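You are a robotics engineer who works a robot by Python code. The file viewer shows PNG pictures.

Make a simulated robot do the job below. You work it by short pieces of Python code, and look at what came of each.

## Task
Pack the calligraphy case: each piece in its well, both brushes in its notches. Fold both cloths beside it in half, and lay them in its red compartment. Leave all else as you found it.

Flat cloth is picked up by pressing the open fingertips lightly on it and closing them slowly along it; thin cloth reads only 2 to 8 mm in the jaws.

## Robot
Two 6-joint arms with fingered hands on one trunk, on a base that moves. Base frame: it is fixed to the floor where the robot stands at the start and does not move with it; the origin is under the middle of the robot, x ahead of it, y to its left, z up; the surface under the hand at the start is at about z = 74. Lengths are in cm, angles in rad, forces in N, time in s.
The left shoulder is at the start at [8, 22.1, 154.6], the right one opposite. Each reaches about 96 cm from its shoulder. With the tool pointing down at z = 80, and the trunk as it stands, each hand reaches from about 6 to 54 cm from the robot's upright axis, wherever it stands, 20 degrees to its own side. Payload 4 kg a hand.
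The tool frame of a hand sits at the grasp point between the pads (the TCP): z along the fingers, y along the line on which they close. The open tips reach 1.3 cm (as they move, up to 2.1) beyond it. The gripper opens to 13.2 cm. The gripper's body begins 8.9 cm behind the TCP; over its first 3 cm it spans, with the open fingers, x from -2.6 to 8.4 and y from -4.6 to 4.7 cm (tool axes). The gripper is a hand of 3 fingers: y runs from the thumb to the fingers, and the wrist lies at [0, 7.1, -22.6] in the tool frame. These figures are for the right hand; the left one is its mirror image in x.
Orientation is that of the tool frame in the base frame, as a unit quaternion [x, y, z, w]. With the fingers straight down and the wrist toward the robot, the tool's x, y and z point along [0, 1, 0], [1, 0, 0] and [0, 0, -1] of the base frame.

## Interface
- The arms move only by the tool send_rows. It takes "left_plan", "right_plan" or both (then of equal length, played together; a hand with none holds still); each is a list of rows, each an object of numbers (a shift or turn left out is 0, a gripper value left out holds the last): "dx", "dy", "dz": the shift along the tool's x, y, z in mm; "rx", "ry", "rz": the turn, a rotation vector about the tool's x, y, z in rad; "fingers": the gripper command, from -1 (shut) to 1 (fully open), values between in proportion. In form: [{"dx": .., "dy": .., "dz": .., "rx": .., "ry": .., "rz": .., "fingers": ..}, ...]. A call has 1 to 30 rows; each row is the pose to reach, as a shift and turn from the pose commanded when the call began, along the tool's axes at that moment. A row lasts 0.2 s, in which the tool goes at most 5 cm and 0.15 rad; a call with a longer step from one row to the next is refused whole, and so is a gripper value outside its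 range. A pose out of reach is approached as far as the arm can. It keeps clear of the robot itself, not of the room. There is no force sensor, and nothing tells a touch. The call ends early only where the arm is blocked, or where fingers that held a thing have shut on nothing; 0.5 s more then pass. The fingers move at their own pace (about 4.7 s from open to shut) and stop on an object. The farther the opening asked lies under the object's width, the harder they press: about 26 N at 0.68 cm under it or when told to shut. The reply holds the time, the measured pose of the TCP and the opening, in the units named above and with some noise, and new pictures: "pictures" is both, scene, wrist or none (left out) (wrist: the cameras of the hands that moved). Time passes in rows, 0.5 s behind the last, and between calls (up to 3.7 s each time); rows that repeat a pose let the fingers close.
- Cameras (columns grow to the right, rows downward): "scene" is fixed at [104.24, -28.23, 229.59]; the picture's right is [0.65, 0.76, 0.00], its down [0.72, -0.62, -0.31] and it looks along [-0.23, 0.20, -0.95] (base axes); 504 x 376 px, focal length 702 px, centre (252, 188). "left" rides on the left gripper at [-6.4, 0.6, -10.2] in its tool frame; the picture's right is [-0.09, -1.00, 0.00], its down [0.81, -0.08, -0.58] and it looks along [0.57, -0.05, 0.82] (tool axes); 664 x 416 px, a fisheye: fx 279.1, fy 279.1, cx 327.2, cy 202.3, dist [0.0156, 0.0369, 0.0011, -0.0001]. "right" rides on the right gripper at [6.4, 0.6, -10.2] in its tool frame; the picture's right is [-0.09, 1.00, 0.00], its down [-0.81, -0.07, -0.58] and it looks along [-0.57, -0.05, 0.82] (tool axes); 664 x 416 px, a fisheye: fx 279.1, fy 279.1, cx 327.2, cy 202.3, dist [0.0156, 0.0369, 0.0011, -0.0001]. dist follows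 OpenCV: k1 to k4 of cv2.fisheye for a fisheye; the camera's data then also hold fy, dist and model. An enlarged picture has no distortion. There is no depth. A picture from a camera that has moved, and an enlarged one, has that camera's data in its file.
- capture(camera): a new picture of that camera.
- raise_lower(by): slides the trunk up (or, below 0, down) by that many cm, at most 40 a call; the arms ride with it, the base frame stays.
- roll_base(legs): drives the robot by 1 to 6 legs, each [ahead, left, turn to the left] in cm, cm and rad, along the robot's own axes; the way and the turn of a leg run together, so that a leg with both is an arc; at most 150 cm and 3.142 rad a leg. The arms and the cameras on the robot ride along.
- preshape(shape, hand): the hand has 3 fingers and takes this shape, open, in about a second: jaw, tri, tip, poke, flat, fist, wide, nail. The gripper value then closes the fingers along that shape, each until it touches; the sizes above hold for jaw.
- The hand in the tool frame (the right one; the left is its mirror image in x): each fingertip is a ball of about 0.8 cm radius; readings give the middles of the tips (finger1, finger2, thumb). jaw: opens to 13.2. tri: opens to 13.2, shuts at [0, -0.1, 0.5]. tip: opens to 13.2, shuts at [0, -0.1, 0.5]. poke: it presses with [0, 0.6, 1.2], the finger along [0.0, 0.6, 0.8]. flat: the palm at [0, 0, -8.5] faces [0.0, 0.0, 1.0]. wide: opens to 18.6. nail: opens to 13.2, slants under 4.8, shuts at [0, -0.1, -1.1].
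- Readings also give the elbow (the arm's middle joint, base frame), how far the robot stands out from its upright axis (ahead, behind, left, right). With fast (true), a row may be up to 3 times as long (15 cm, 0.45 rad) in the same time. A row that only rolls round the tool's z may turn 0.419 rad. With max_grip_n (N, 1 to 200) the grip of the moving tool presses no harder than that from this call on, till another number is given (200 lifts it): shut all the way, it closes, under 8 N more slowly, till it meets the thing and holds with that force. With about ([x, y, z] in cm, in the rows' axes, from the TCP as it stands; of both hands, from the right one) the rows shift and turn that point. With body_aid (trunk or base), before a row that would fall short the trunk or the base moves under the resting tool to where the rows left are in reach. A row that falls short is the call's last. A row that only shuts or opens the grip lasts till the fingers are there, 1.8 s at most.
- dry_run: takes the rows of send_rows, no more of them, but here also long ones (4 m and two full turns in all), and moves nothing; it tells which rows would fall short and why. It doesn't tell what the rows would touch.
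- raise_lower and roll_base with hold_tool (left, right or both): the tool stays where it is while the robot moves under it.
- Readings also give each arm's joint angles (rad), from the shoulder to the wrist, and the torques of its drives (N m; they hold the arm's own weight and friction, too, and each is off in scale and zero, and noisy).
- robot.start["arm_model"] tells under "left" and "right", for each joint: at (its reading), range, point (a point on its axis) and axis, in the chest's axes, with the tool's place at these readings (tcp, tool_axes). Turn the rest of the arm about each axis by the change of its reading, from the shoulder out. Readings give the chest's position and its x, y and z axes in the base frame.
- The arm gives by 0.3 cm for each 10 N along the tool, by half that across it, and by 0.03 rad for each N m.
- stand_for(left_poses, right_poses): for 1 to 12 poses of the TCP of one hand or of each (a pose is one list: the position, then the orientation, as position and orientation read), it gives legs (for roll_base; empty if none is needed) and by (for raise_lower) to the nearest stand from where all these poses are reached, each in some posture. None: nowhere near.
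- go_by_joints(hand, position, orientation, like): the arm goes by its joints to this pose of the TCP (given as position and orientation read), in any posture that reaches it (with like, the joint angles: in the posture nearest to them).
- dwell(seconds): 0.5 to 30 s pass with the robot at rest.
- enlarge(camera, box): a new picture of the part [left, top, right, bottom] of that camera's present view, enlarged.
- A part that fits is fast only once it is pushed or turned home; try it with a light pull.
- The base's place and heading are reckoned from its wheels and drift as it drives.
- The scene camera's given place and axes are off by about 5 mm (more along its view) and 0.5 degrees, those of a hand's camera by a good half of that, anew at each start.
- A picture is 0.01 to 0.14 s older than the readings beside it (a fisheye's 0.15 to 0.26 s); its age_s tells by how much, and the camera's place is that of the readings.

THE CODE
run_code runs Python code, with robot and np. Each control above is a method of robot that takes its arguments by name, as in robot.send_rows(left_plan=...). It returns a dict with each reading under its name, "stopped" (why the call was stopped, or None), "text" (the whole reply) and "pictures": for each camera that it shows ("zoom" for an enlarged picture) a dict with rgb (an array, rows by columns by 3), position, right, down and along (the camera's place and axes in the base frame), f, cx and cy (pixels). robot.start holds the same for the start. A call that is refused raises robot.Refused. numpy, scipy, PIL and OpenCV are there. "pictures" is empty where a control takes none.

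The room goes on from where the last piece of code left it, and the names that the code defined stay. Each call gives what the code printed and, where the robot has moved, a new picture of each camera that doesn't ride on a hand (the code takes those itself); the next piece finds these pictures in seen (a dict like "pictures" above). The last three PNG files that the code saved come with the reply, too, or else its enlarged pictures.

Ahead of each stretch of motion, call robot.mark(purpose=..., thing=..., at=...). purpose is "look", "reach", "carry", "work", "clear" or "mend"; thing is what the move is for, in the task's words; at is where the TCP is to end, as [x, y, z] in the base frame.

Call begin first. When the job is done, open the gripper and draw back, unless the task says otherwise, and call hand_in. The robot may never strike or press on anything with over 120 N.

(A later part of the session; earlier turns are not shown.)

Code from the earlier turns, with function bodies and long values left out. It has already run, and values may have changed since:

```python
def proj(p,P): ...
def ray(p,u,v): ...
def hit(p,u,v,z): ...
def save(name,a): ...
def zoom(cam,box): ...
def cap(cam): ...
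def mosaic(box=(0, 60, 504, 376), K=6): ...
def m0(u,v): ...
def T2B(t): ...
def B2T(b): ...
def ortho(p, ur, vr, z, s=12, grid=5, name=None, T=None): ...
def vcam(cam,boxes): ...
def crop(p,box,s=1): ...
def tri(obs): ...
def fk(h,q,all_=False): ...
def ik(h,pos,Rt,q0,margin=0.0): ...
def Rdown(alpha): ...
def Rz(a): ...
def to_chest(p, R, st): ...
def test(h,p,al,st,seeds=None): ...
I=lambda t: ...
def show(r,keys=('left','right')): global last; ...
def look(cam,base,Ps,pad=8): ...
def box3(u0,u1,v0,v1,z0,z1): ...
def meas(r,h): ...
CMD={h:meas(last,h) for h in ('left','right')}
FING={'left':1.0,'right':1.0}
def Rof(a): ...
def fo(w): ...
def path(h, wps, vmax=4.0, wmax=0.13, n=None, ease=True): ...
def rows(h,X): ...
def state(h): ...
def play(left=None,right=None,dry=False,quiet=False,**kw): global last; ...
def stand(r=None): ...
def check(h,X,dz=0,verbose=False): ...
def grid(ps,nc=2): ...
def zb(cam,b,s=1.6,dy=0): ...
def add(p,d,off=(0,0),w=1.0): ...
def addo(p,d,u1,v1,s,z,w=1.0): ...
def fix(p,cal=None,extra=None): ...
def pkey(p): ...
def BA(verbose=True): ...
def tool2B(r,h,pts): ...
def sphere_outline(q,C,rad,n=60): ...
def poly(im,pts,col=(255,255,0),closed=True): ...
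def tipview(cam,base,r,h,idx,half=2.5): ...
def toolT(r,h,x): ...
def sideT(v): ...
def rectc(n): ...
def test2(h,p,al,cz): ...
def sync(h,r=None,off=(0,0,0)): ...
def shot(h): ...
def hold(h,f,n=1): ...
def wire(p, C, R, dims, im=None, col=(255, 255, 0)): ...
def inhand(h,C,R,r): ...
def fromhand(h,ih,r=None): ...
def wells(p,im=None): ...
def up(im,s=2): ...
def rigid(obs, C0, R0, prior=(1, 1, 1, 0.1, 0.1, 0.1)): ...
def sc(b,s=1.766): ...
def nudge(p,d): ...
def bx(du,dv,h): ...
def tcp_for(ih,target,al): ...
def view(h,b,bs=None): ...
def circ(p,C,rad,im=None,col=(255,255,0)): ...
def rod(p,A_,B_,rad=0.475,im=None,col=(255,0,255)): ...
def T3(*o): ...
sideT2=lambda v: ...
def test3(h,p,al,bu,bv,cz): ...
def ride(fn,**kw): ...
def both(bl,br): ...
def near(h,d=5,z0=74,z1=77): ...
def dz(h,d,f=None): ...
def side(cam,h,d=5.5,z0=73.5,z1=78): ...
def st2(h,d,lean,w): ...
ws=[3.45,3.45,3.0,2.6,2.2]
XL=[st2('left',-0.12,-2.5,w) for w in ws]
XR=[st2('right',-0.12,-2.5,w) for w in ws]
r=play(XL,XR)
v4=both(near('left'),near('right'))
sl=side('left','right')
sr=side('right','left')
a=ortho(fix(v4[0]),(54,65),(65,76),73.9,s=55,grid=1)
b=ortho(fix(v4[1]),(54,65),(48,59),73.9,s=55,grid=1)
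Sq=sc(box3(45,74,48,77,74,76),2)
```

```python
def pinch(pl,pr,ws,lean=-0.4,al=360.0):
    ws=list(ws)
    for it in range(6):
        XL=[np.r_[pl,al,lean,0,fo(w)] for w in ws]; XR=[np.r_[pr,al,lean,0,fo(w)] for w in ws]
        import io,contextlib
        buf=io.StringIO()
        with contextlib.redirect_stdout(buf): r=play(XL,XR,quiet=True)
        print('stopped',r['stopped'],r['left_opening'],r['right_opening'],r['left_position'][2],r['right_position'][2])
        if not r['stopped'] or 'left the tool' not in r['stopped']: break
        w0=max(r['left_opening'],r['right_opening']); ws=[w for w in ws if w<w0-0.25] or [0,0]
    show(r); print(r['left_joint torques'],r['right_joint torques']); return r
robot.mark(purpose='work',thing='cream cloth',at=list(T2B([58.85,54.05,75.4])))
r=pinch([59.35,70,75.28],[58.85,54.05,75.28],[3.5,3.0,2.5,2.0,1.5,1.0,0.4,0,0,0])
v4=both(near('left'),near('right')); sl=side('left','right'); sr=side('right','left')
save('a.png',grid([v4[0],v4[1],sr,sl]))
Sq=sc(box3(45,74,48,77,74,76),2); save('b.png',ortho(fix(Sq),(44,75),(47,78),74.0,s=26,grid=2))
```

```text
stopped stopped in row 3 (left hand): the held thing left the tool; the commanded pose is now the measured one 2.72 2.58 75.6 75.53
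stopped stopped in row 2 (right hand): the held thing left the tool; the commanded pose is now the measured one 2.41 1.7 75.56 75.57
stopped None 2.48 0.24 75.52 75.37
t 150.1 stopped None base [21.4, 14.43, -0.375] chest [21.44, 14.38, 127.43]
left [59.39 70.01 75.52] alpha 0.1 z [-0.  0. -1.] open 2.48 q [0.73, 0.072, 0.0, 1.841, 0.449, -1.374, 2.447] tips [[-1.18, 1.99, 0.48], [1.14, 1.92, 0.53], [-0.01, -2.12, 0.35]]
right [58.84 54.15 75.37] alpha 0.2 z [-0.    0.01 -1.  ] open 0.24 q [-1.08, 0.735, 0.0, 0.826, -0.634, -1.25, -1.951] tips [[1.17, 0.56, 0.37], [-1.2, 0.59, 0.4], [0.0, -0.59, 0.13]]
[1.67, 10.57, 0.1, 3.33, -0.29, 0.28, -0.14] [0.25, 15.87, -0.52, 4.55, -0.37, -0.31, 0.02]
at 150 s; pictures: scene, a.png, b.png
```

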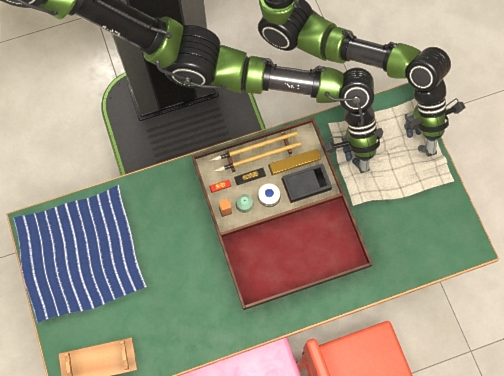

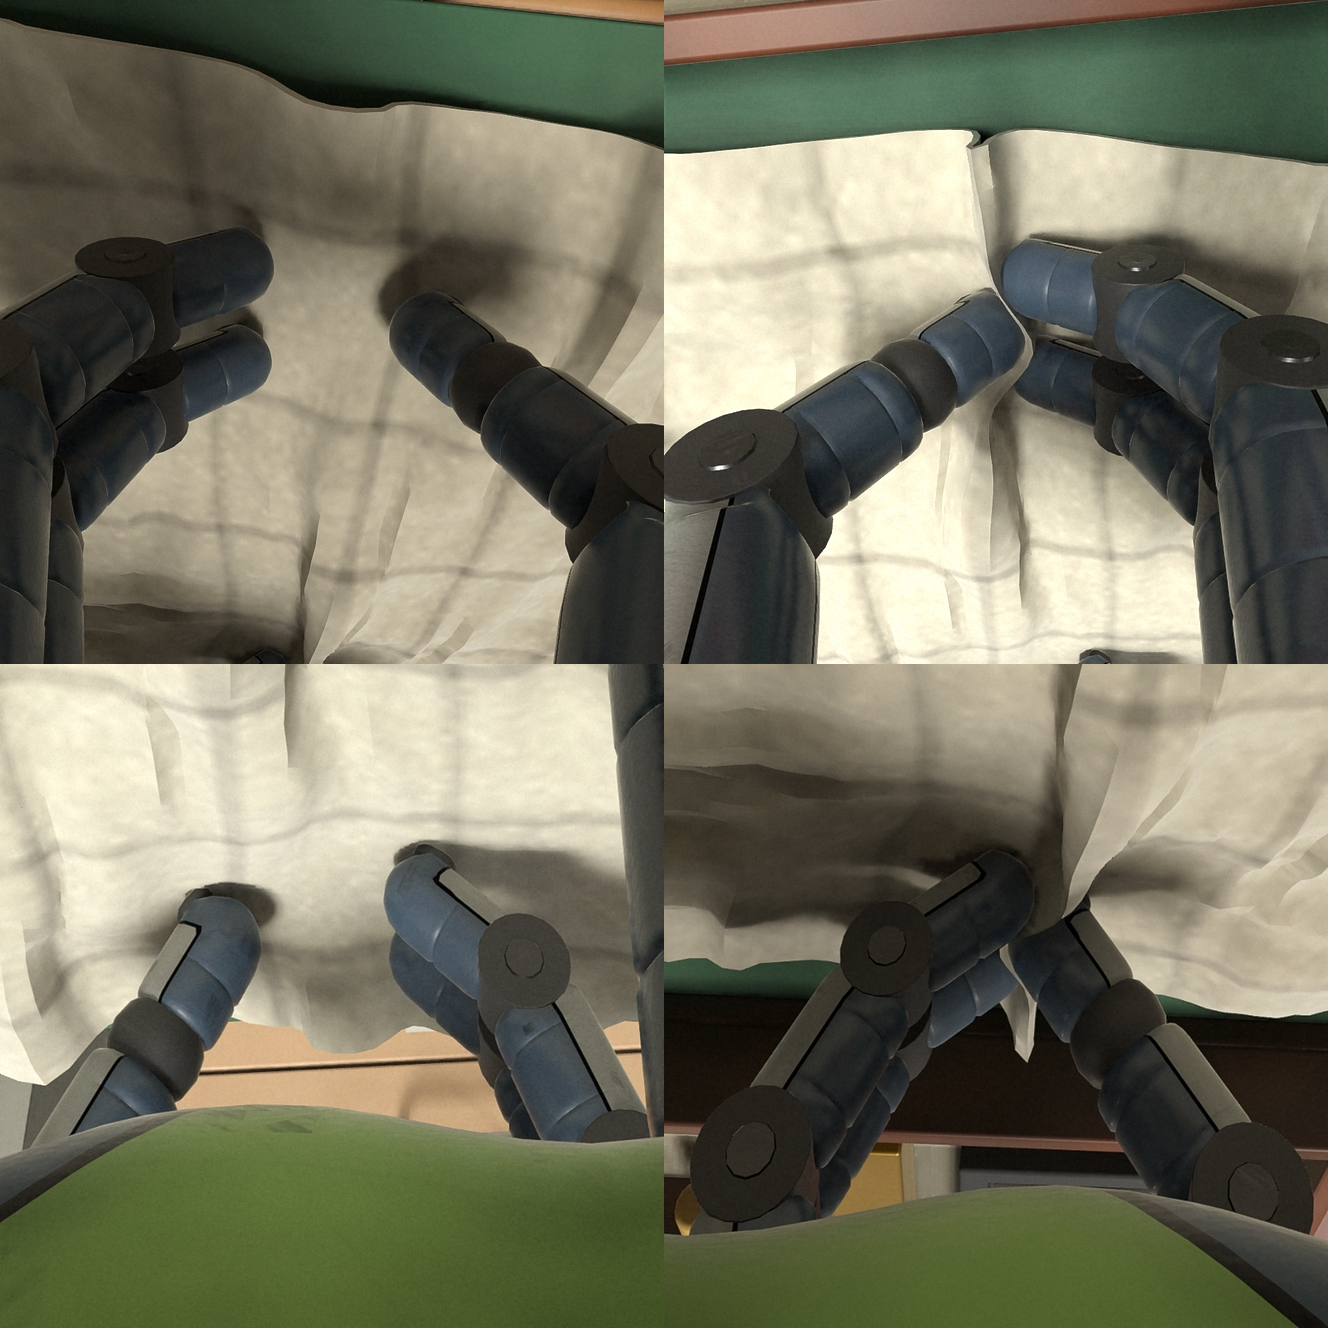

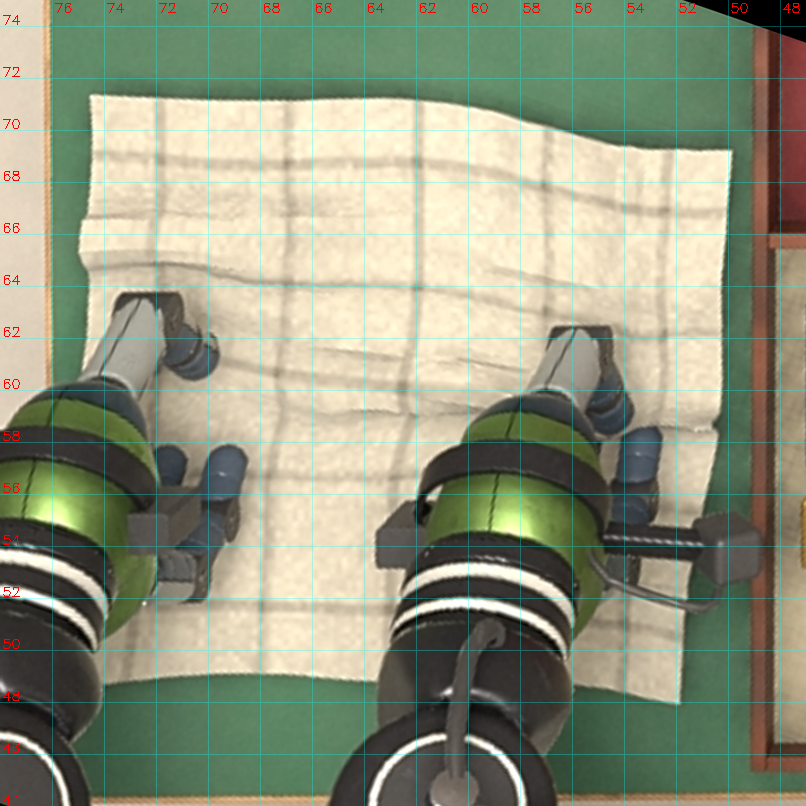

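```python
robot.mark(purpose='mend',thing='cream cloth',at=list(T2B([61.1,70,75.5])))
FING['left']=fo(2.5)
XL=[np.r_[59.35,70,76.3,360,0,0,fo(2.5)],np.r_[59.8,70,77.0,360,0,0,fo(5.2)],np.r_[60.6,70,77.1,360,0,0,fo(5.2)],np.r_[61.1,70,77.0,360,0,0,fo(5.2)],np.r_[61.1,70,76.6,360,0,0,fo(5.2)]]
XR=[np.r_[58.85,54.05,75.55,360,0,0,-1]]
r=play(XL,XR)
v4=both(near('left',7),near('right'))
a=ortho(fix(v4[0]),(53,69),(64,76),74,s=42,grid=1)
Sq=sc(box3(45,74,48,77,74,76),2); save('a.png',grid([a,v4[0]['rgb']])); save('b.png',ortho(fix(Sq),(44,75),(47,78),74.0,s=26,grid=2))
```

```text
t 151.6 stopped None base [21.4, 14.43, -0.375] chest [21.57, 14.43, 127.44]
left [61.05 70.05 76.54] alpha 0.1 z [-0. -0. -1.] open 5.2 q [0.703, 0.11, 0.0, 1.827, 0.433, -1.386, 2.48] tips [[-1.22, 3.39, 0.51], [1.23, 3.42, 0.5], [-0.02, -3.46, 0.38]]
right [58.78 54.1  75.4 ] alpha 0.2 z [ 0.  0. -1.] open 0.17 q [-1.084, 0.728, 0.0, 0.841, -0.641, -1.257, -1.953] tips [[1.17, 0.56, 0.37], [-1.24, 0.52, 0.33], [0.0, -0.59, 0.13]]
   err left [-0.05  0.05 -0.06] [-0.03  0.16  0.09]
   err right [-0.07  0.05 -0.15] [ 0.19 -0.13  0.18]
at 152 s; pictures: scene, a.png, b.png
```

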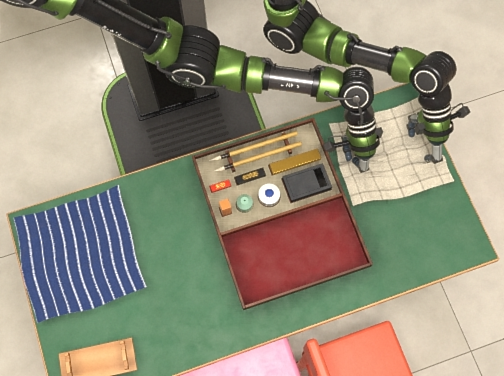

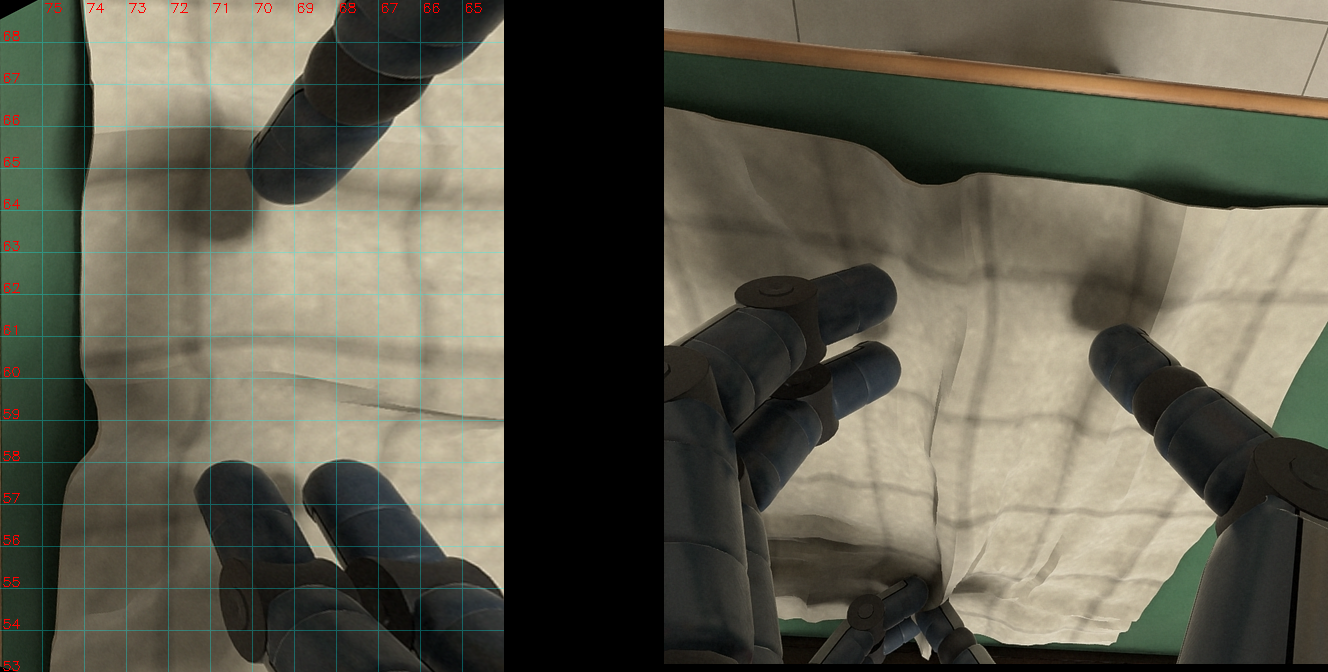

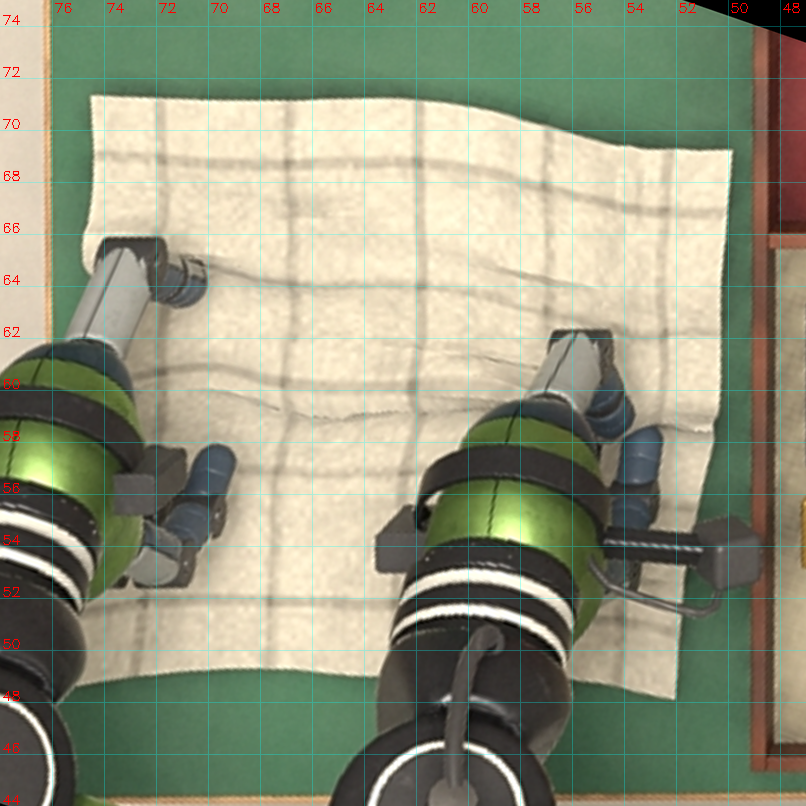

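```python
x=np.r_[60.9,70,75.5,360,0,0,fo(5.2)]; x0=x.copy(); x0[2]=75.9; x2=x.copy(); x2[6]=-1
r=play(left=[x0,x,x,x2,x2]); print(r['left_joint torques'])
v4=both(near('left'),near('right')); sr=side('right','left')
save('a.png',grid([v4[0],sr]))
Sq=sc(box3(45,74,48,77,74,76),2); save('b.png',ortho(fix(Sq),(44,75),(47,78),74.0,s=26,grid=2))
```

```text
t 155.9 stopped None base [21.4, 14.43, -0.375] chest [21.53, 14.4, 127.44]
left [60.9  70.04 75.55] alpha 0.1 z [-0.  0. -1.] open 0.78 q [0.705, 0.099, 0.0, 1.81, 0.438, -1.36, 2.464] tips [[-1.24, 1.47, 0.34], [1.2, 1.79, 0.34], [0.0, 0.52, -0.1]]
   err left [0.   0.04 0.05] [0.06 0.09 0.09]
[1.39, 13.26, 0.31, 4.51, 0.04, 0.21, 0.04]
at 156 s; pictures: scene, a.png, b.png
```

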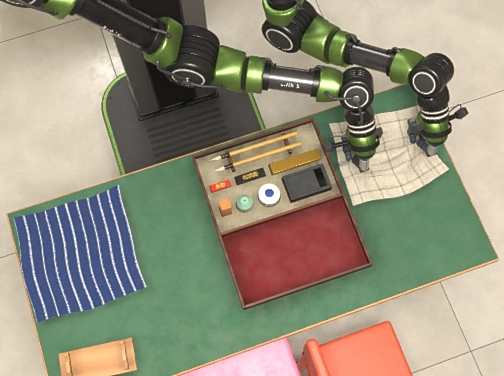

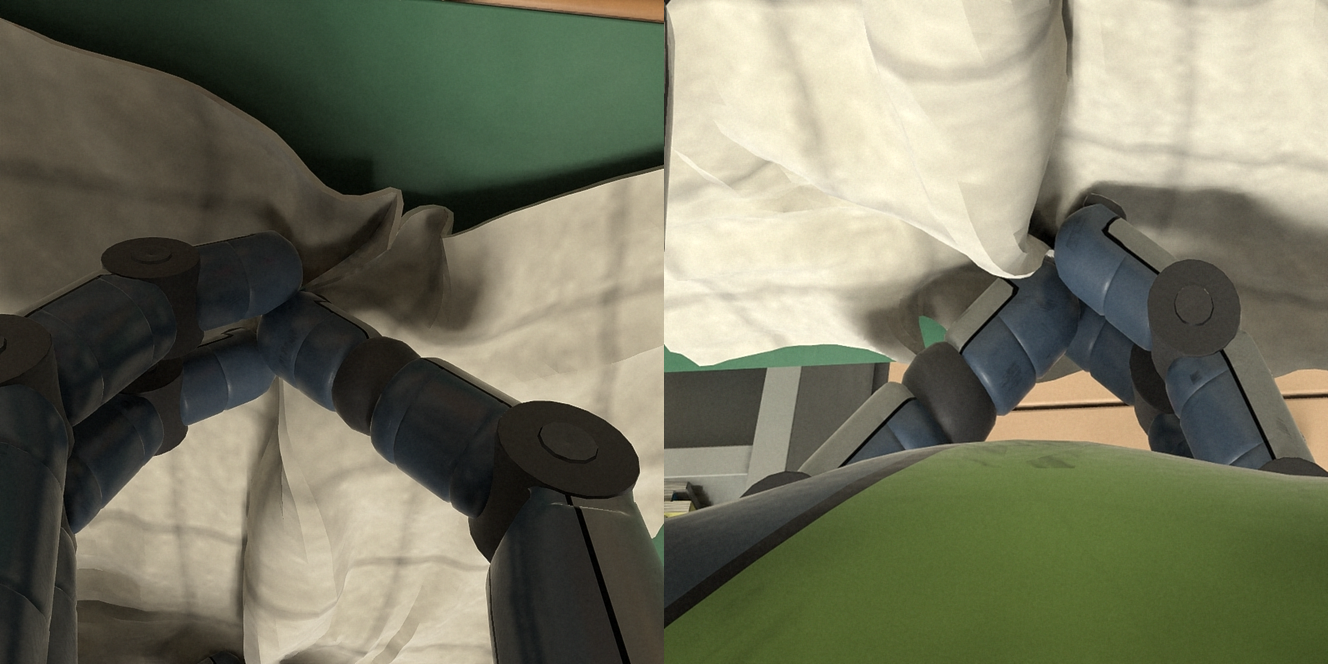

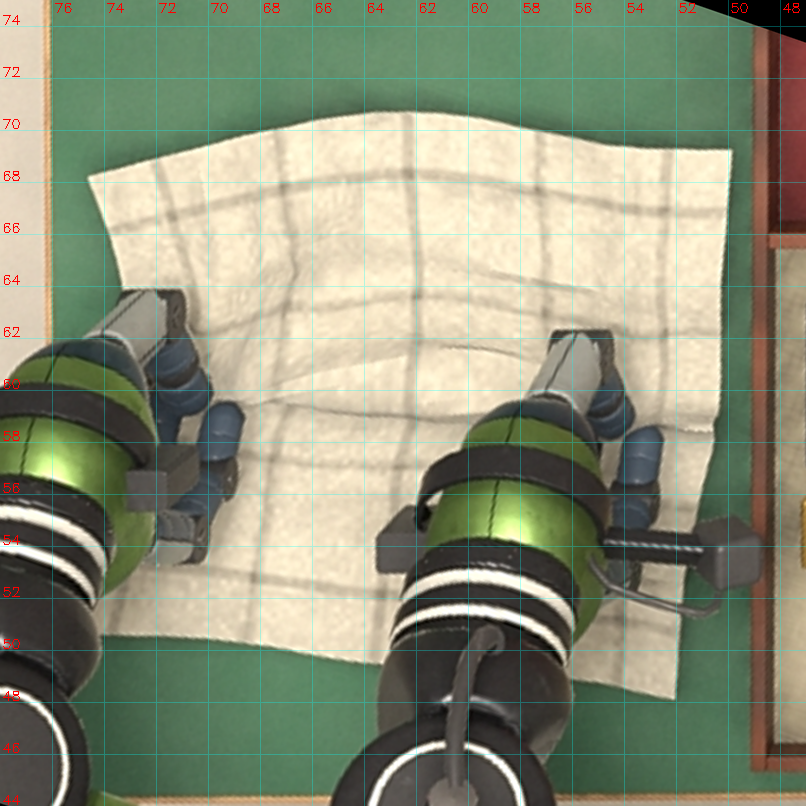

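```python
robot.mark(purpose='work',thing='cream cloth',at=list(T2B([59.3,54.05,79.5])))
XL=path('left',[((60.7,70,79.5),(360,0))],vmax=1.0); XR=path('right',[((59.3,54.05,79.5),(360,0))],vmax=1.0,n=len(XL))
r=play(XL,XR)
v4=both(near('left',5,75,80),near('right',5,75,80)); sl=side('left','right',5.5,75,81); sr=side('right','left',5.5,75,81)
save('a.png',grid([v4[0],v4[1],sr,sl]))
Sq=sc(box3(45,74,48,77,74,80),2); save('b.png',Sq['rgb'])
```

```text
t 158.0 stopped None base [21.4, 14.43, -0.375] chest [21.57, 14.43, 127.44]
left [60.65 70.03 79.44] alpha 0.1 z [-0.  0. -1.] open 0.31 q [0.709, 0.122, 0.0, 1.899, 0.431, -1.464, 2.51] tips [[-1.19, 0.8, 0.3], [1.23, 1.09, 0.29], [0.0, 0.82, -0.31]]
right [59.26 54.03 79.27] alpha 0.2 z [ 0.  0. -1.] open 0.17 q [-1.077, 0.724, 0.0, 0.958, -0.621, -1.346, -2.028] tips [[1.18, 0.59, 0.27], [-1.24, 0.52, 0.33], [0.0, -0.59, 0.13]]
   err left [-0.05  0.03 -0.06] [0.06 0.09 0.09]
   err right [-0.04 -0.02 -0.23] [ 0.19 -0.13  0.18]
at 158 s; pictures: scene, a.png, b.png
```

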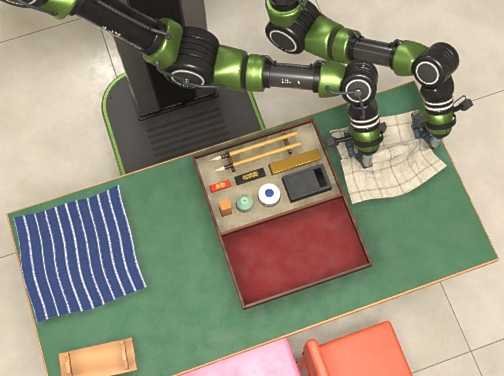

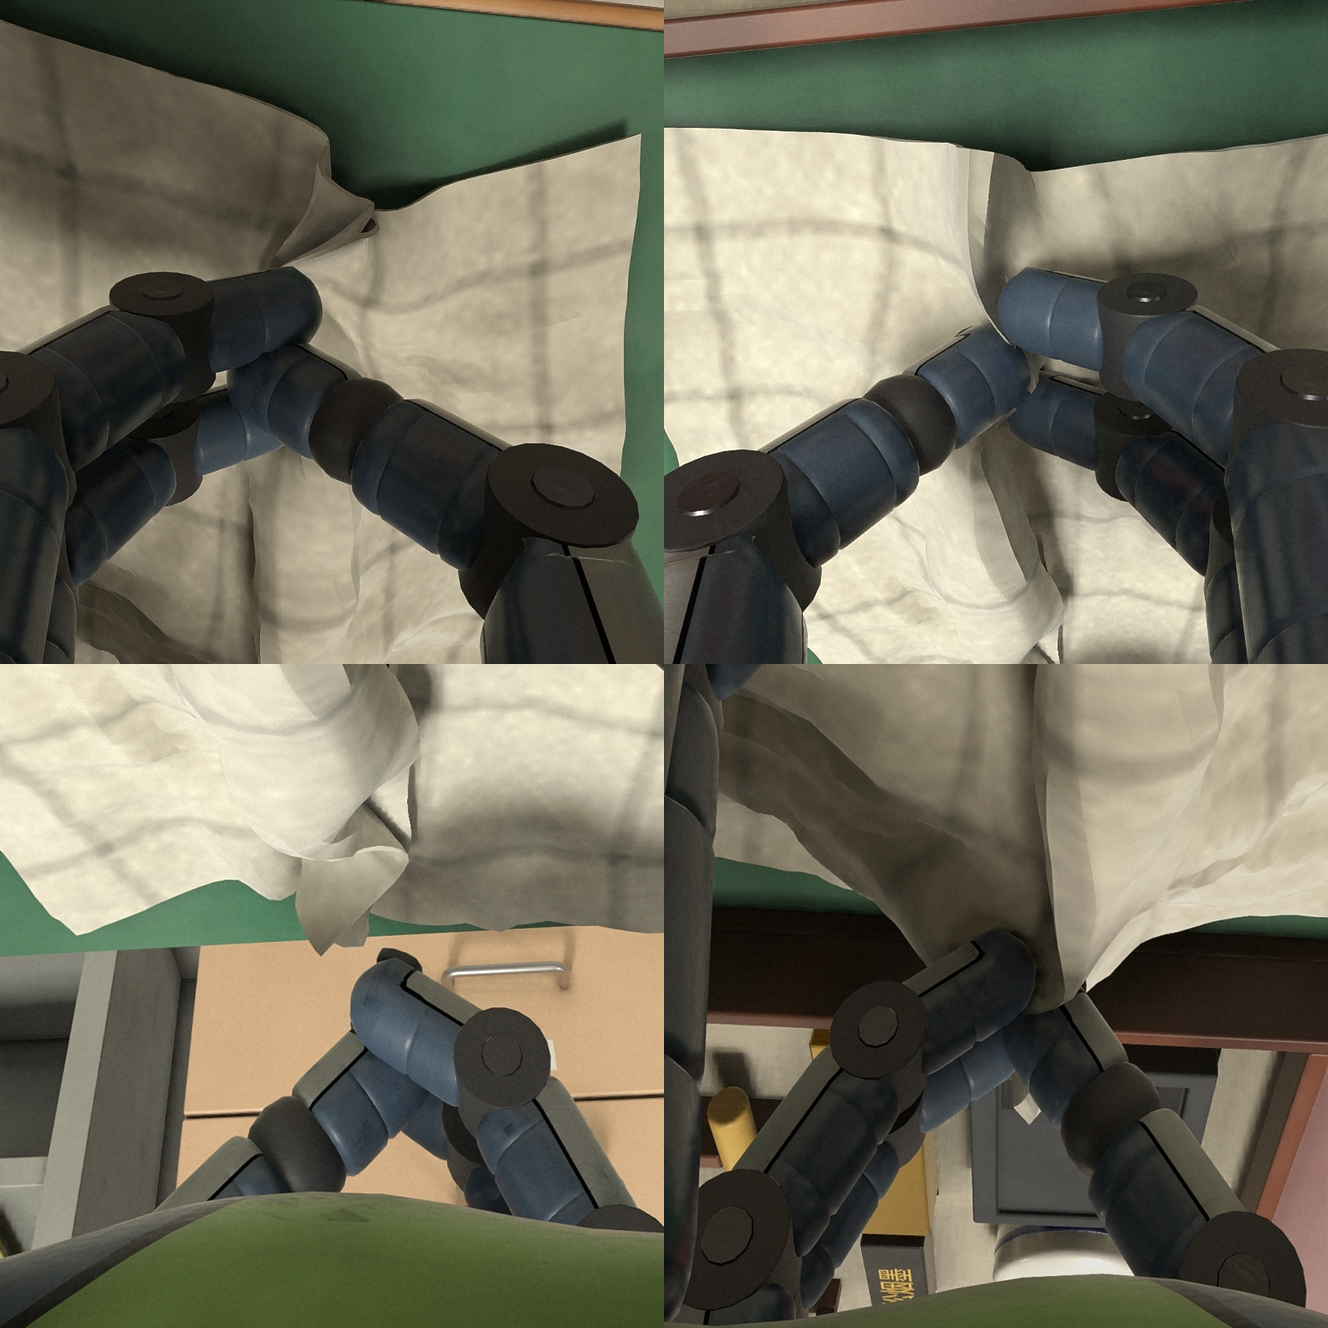

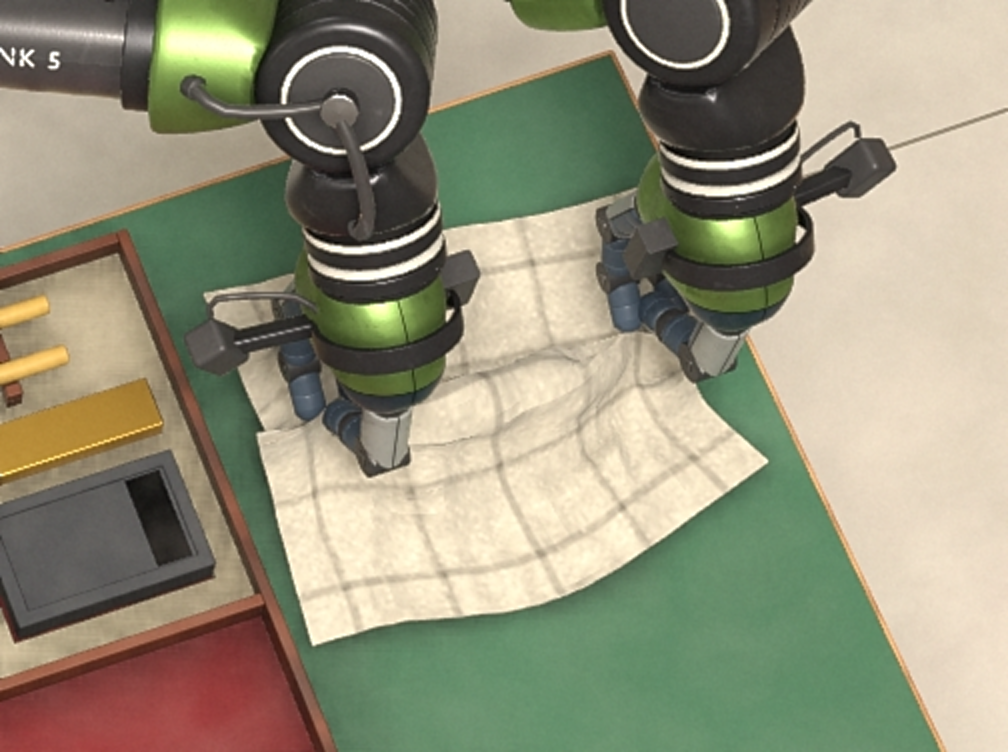

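```python
robot.mark(purpose='mend',thing='cream cloth',at=list(T2B([60.2,70,79.5])))
x=np.r_[60.3,70,79.8,360,0,0,fo(4.6)]
r=play(left=[x,x])
Lp=shot('left'); Rp=shot('right')
la=look('left',fix(Lp),box3(53,67,62,75,74,76),pad=0); ra=look('right',fix(Rp),box3(54,66,62,74,74,77),pad=0)
Sq=sc(box3(50,70,58,77,74,77),2)
save('a.png',grid([la,ra])); save('b.png',grid([ortho(fix(la),(49,71),(60,76),74.5,s=36,grid=1),ortho(fix(Sq),(49,71),(60,76),74.5,s=36,grid=1)]))
```

```text
t 158.8 stopped None base [21.4, 14.43, -0.375] chest [21.58, 14.43, 127.44]
left [60.33 70.07 79.72] alpha 0.1 z [-0.  0. -1.] open 4.56 q [0.716, 0.12, 0.0, 1.911, 0.435, -1.475, 2.51] tips [[-1.24, 3.15, 0.52], [1.21, 3.12, 0.48], [0.01, -3.18, 0.5]]
   err left [ 0.03  0.07 -0.08] [0.13 0.19 0.09]
at 159 s; pictures: scene, a.png, b.png
```

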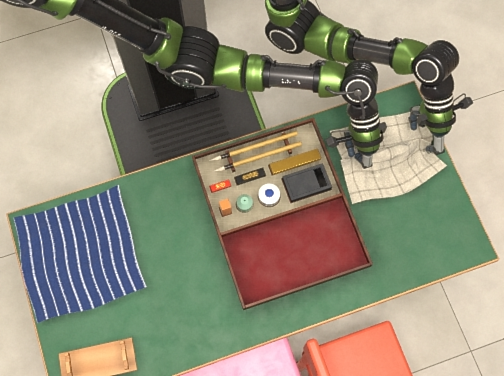

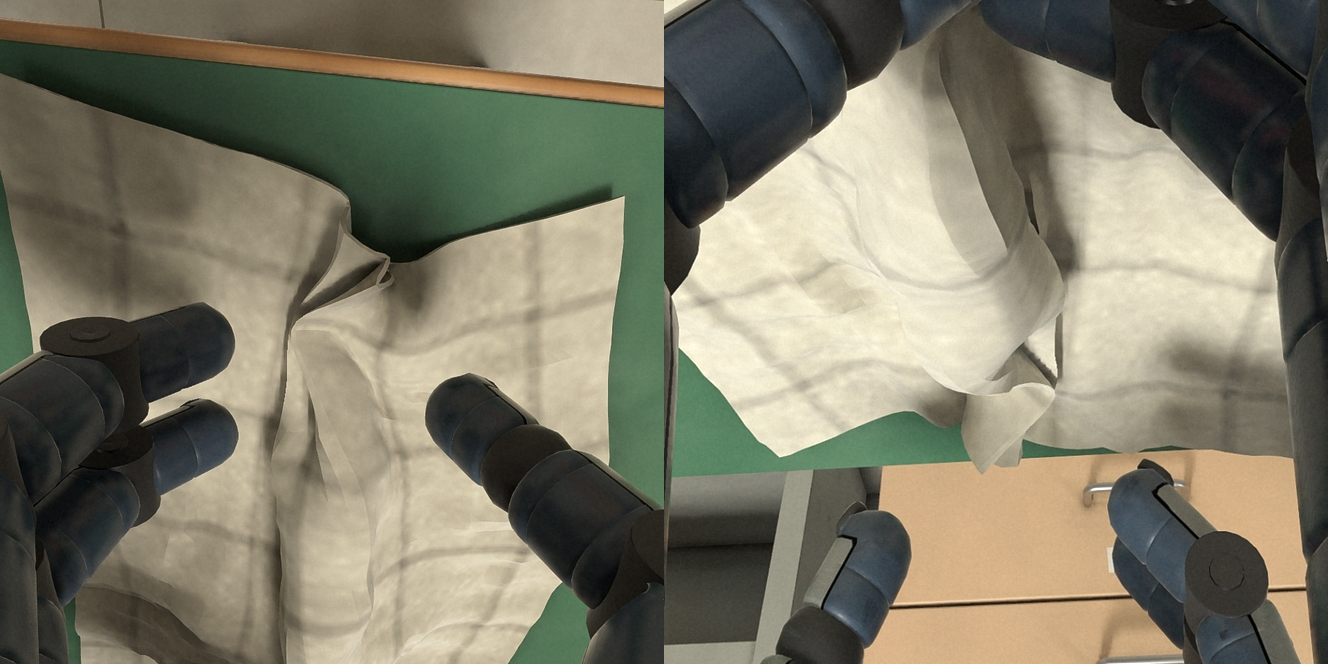

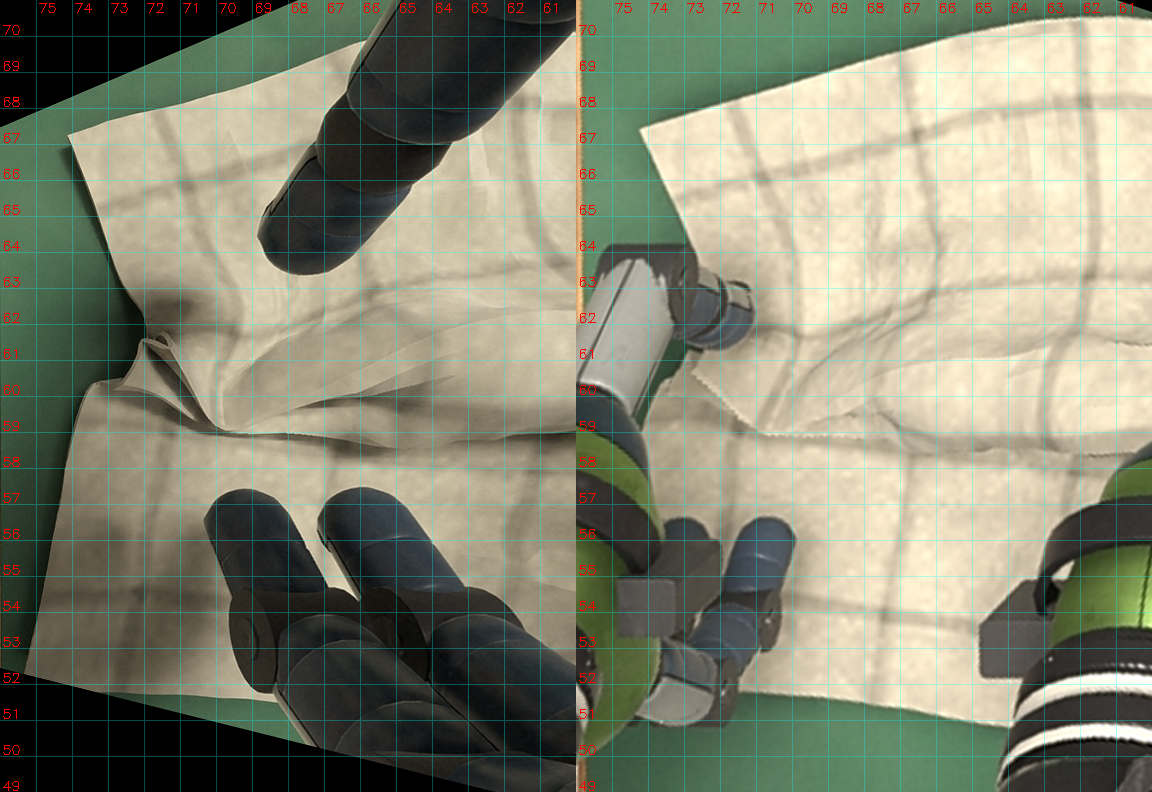

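```python
robot.mark(purpose='mend',thing='cream cloth',at=list(T2B([60.4,70.3,75.4])))
XL=path('left',[((60.4,70.3,76.4),(360,0)),((60.4,70.3,75.48),(360,0),None,2)],vmax=1.3)
XR=path('right',[((59.3,54.05,76.0),(360,0))],vmax=1.3,n=len(XL))
XL.append(XL[-1])
for w,z in [(5.4,75.46),(6.2,75.44),(7,75.42),(7.8,75.39),(8.6,75.36),(9.4,75.33),(10.2,75.3),(11,75.27)]: XL.append(np.r_[60.4,70.3,z,360,0,0,fo(w)])
r=play(XL,XR); print(r['left_joint torques'])
def cl(ur=(47,73),vr=(60,77),s=30):
    Lp=shot('left'); la=look('left',fix(Lp),box3(ur[0]+4,ur[1]-4,vr[0]+2,vr[1]-1,74,75),pad=0); Sq=sc(box3(*ur,*vr,74,77),2)
    save('a.png',grid([ortho(fix(la),ur,vr,74.1,s=s,grid=1),ortho(fix(Sq),ur,vr,74.1,s=s,grid=1),la],3))
cl()
```

```text
t 164.0 stopped None base [21.4, 14.43, -0.375] chest [21.52, 14.39, 127.44]
left [60.41 70.35 75.46] alpha 0.2 z [-0.01  0.   -1.  ] open 11.22 q [0.717, 0.096, 0.0, 1.812, 0.44, -1.365, 2.454] tips [[-1.2, 6.12, 0.57], [1.16, 6.42, 0.57], [0.04, -6.27, 0.49]]
right [59.27 54.05 75.81] alpha 0.2 z [ 0.  0. -1.] open 0.17 q [-1.077, 0.737, 0.0, 0.838, -0.639, -1.257, -1.962] tips [[1.18, 0.59, 0.27], [-1.24, 0.52, 0.33], [0.04, -0.57, 0.21]]
   err left [0.01 0.05 0.19] [0.19 0.28 0.18]
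   err right [-0.03 -0.   -0.19] [ 0.19 -0.13  0.18]
[1.68, 10.82, 0.19, 3.73, 0.06, 0.23, 0.0]
at 164 s; pictures: scene, a.png
```

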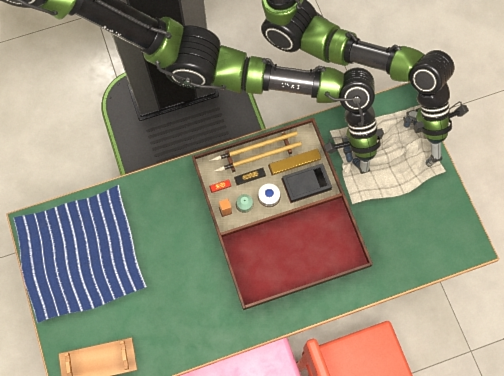

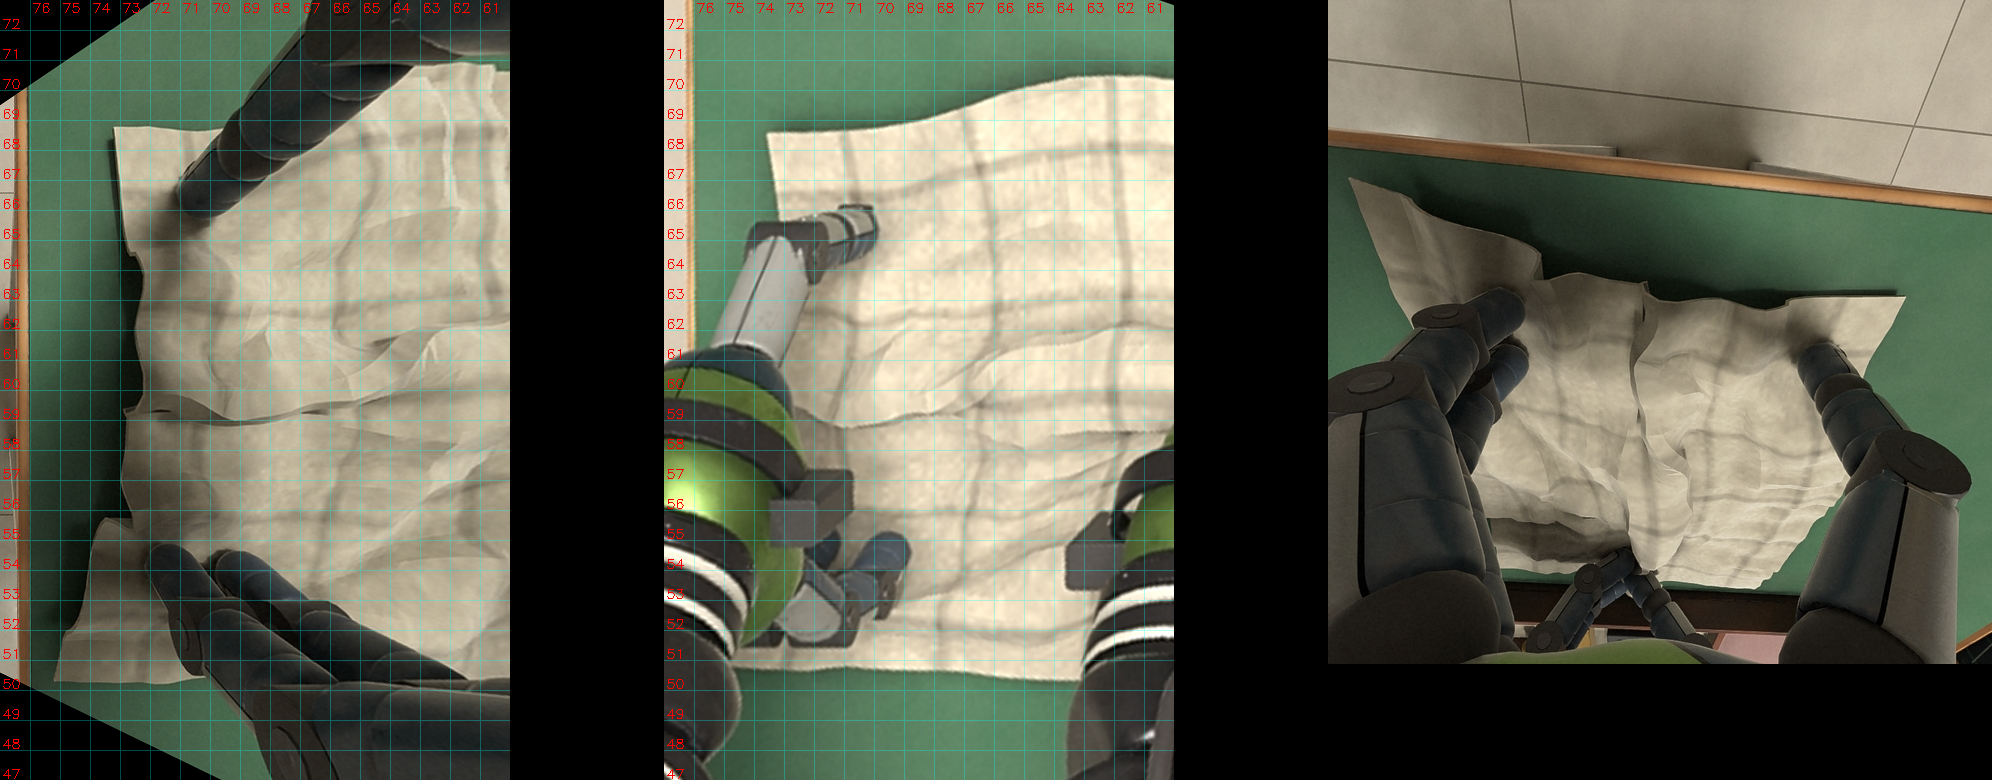

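```python
XL=[np.r_[60.4,70.3,76.2,360,0,0,fo(11)],np.r_[60.2,70.2,77.6,360,0,0,fo(11)],np.r_[59.8,69.9,78.6,360,0,0,fo(2.8)],np.r_[59.3,69.7,78.6,360,0,0,fo(2.8)]]
XL+=[XL[-1]]*2
r=play(left=XL)
cl(); sr=look('right',fix(shot('right')),box3(54,65,66,73,74,77),pad=0); save('b.png',sr['rgb'])
```

```text
!! clock: 165.8
left_position: [80.72, 43.13, 78.5]
left_orientation: [-0.564, 0.826, 0.001, 0.0]
left_opening: 3.57
left_shape: jaw
left_fingertips: [[-1.18, 2.47, 0.52], [1.16, 2.96, 0.59], [-0.01, -2.69, 0.44]]
left_joint angles: [0.726, 0.084, 0.0, 1.918, 0.442, -1.454, 2.487]
left_joint torques: [1.15, 14.67, 0.14, 5.28, 0.39, 0.63, 0.08]
left_elbow: [43.3, 34.3, 90.4]
right_position: [74.99, 28.53, 75.8]
right_orientation: [-0.564, 0.826, 0.0, 0.002]
right_opening: 0.17
right_shape: jaw
right_fingertips: [[1.18, 0.59, 0.27], [-1.24, 0.52, 0.33], [0.04, -0.57, 0.21]]
right_joint angles: [-1.077, 0.735, 0.0, 0.84, -0.639, -1.257, -1.962]
right_joint torques: [-0.35, 19.68, -0.82, 6.66, -0.43, 0.25, 0.19]
right_elbow: [41.9, 8.8, 102.2]
left joints allow a turn about the tool's z of: [1.047, -0.349]
trunk travel left (down, up): [-52.7, 31.3]
robot x, y, heading: [21.4, 14.43, -0.375]
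stands out: [52.0, 29.0, 58.0, 32.0]
chest position: [21.56, 14.43, 127.44]
chest axes: [[0.9306, -0.3661, -0.0019], [0.3661, 0.9306, -0.0021], [0.0025, 0.0012, 1.0]]
stopped in row 6 (left hand): the held thing left the tool; the commanded pose is now the measured one
t 165.8 stopped stopped in row 6 (left hand): the held thing left the tool; the commanded pose is now the measured one base [21.4, 14.43, -0.375] chest [21.56, 14.43, 127.44]
left [59.26 69.75 78.5 ] alpha 0.2 z [-0.  0. -1.] open 3.57 q [0.726, 0.084, 0.0, 1.918, 0.442, -1.454, 2.487] tips [[-1.18, 2.47, 0.52], [1.16, 2.96, 0.59], [-0.01, -2.69, 0.44]]
   err left [0. 0. 0.] [0. 0. 0.]
at 166 s; pictures: scene, a.png, b.png
```

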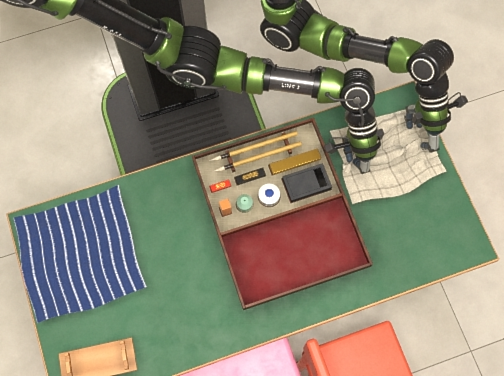

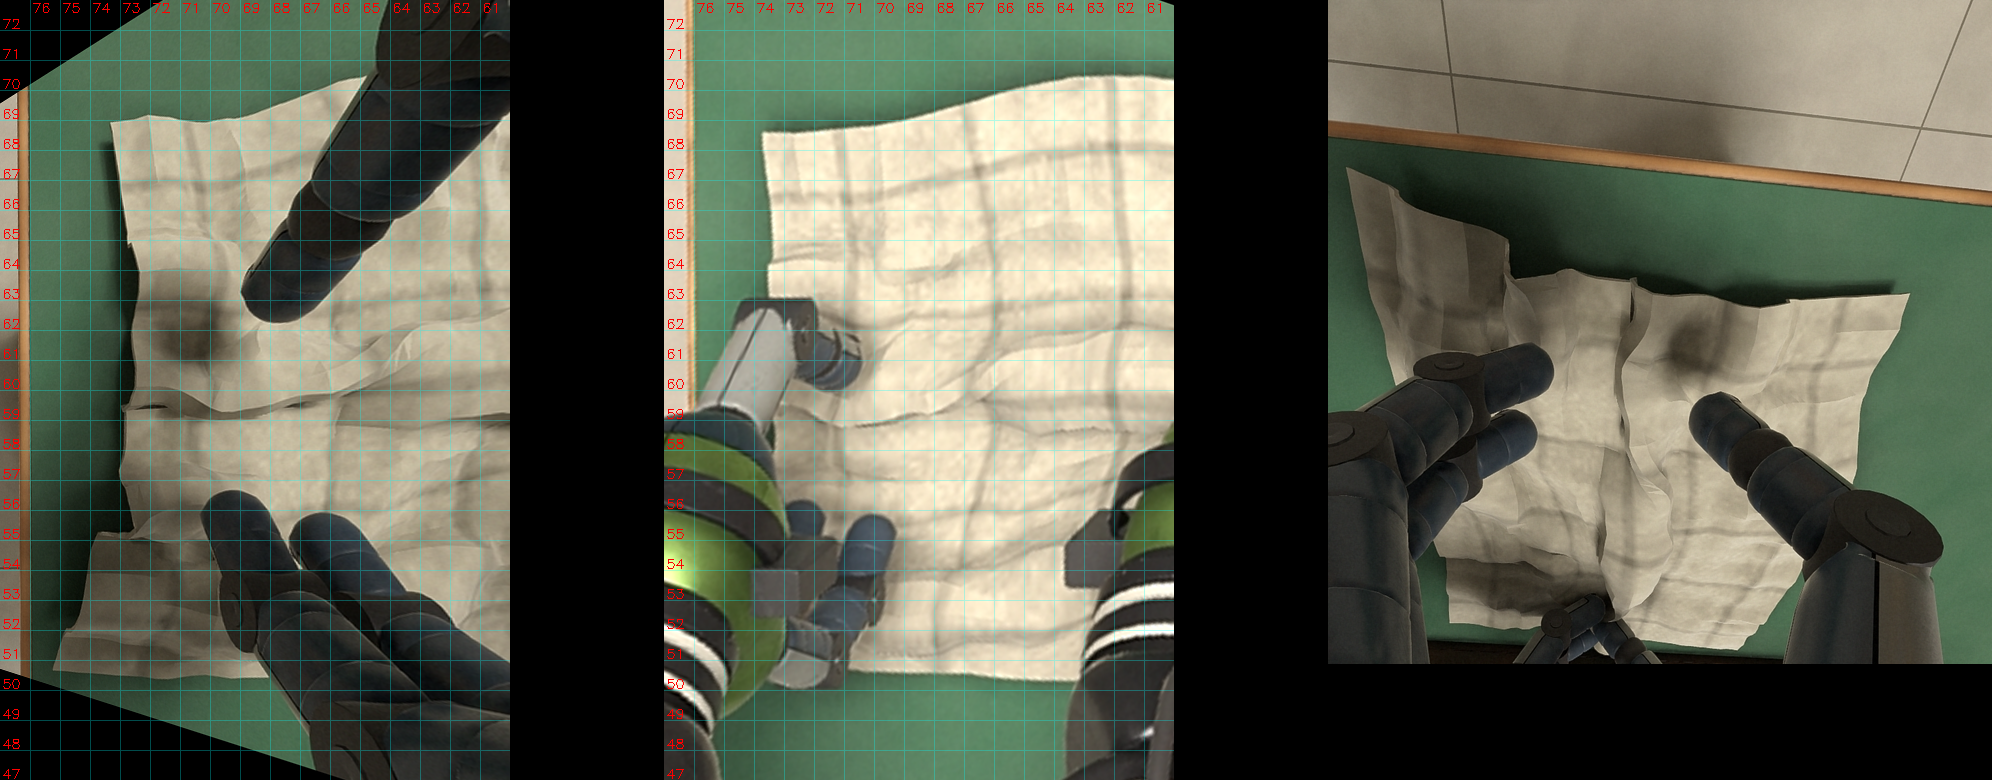

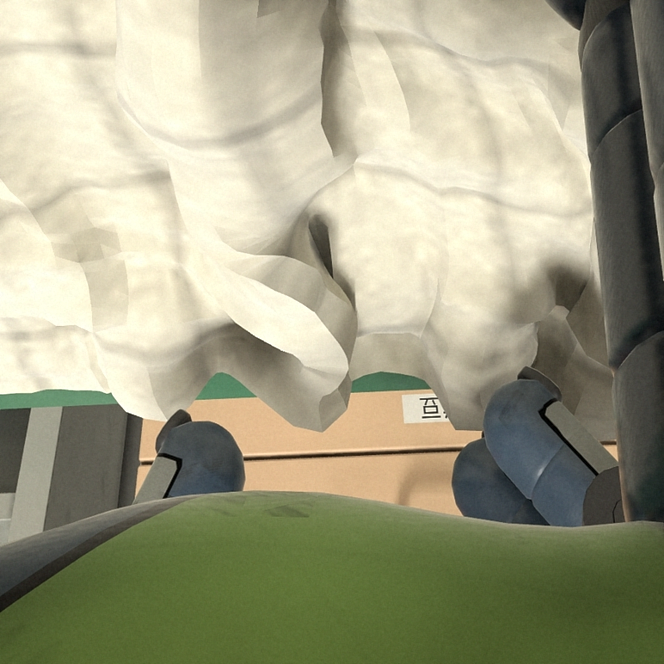

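```python
FING['left']=fo(3.5)
robot.mark(purpose='reach',thing='cream cloth',at=list(T2B([59.25,69.5,75.65])))
XL=path('left',[((59.25,69.5,76.6),(360,0),fo(3.0)),((59.25,69.5,75.72),(360,0),None,2)],vmax=1.2)
x=XL[-1].copy(); x[6]=-1
r=play(left=XL+[XL[-1],x,x]); print(r['left_joint torques'])
v4=both(near('left'),near('right')); sr=side('right','left')
save('a.png',grid([v4[0],sr]))
```

```text
t 170.2 stopped None base [21.4, 14.43, -0.375] chest [21.53, 14.42, 127.44]
left [59.26 69.57 75.85] alpha 0.2 z [-0.  0. -1.] open 0.0 q [0.723, 0.061, 0.0, 1.866, 0.443, -1.381, 2.457] tips [[-1.14, 0.36, 0.69], [1.16, 0.39, 0.55], [0.0, -0.92, 0.41]]
   err left [0.01 0.07 0.13] [0.22 0.12 0.18]
[0.94, 11.79, -0.26, 4.51, 0.24, 0.39, 0.19]
at 170 s; pictures: scene, a.png
```

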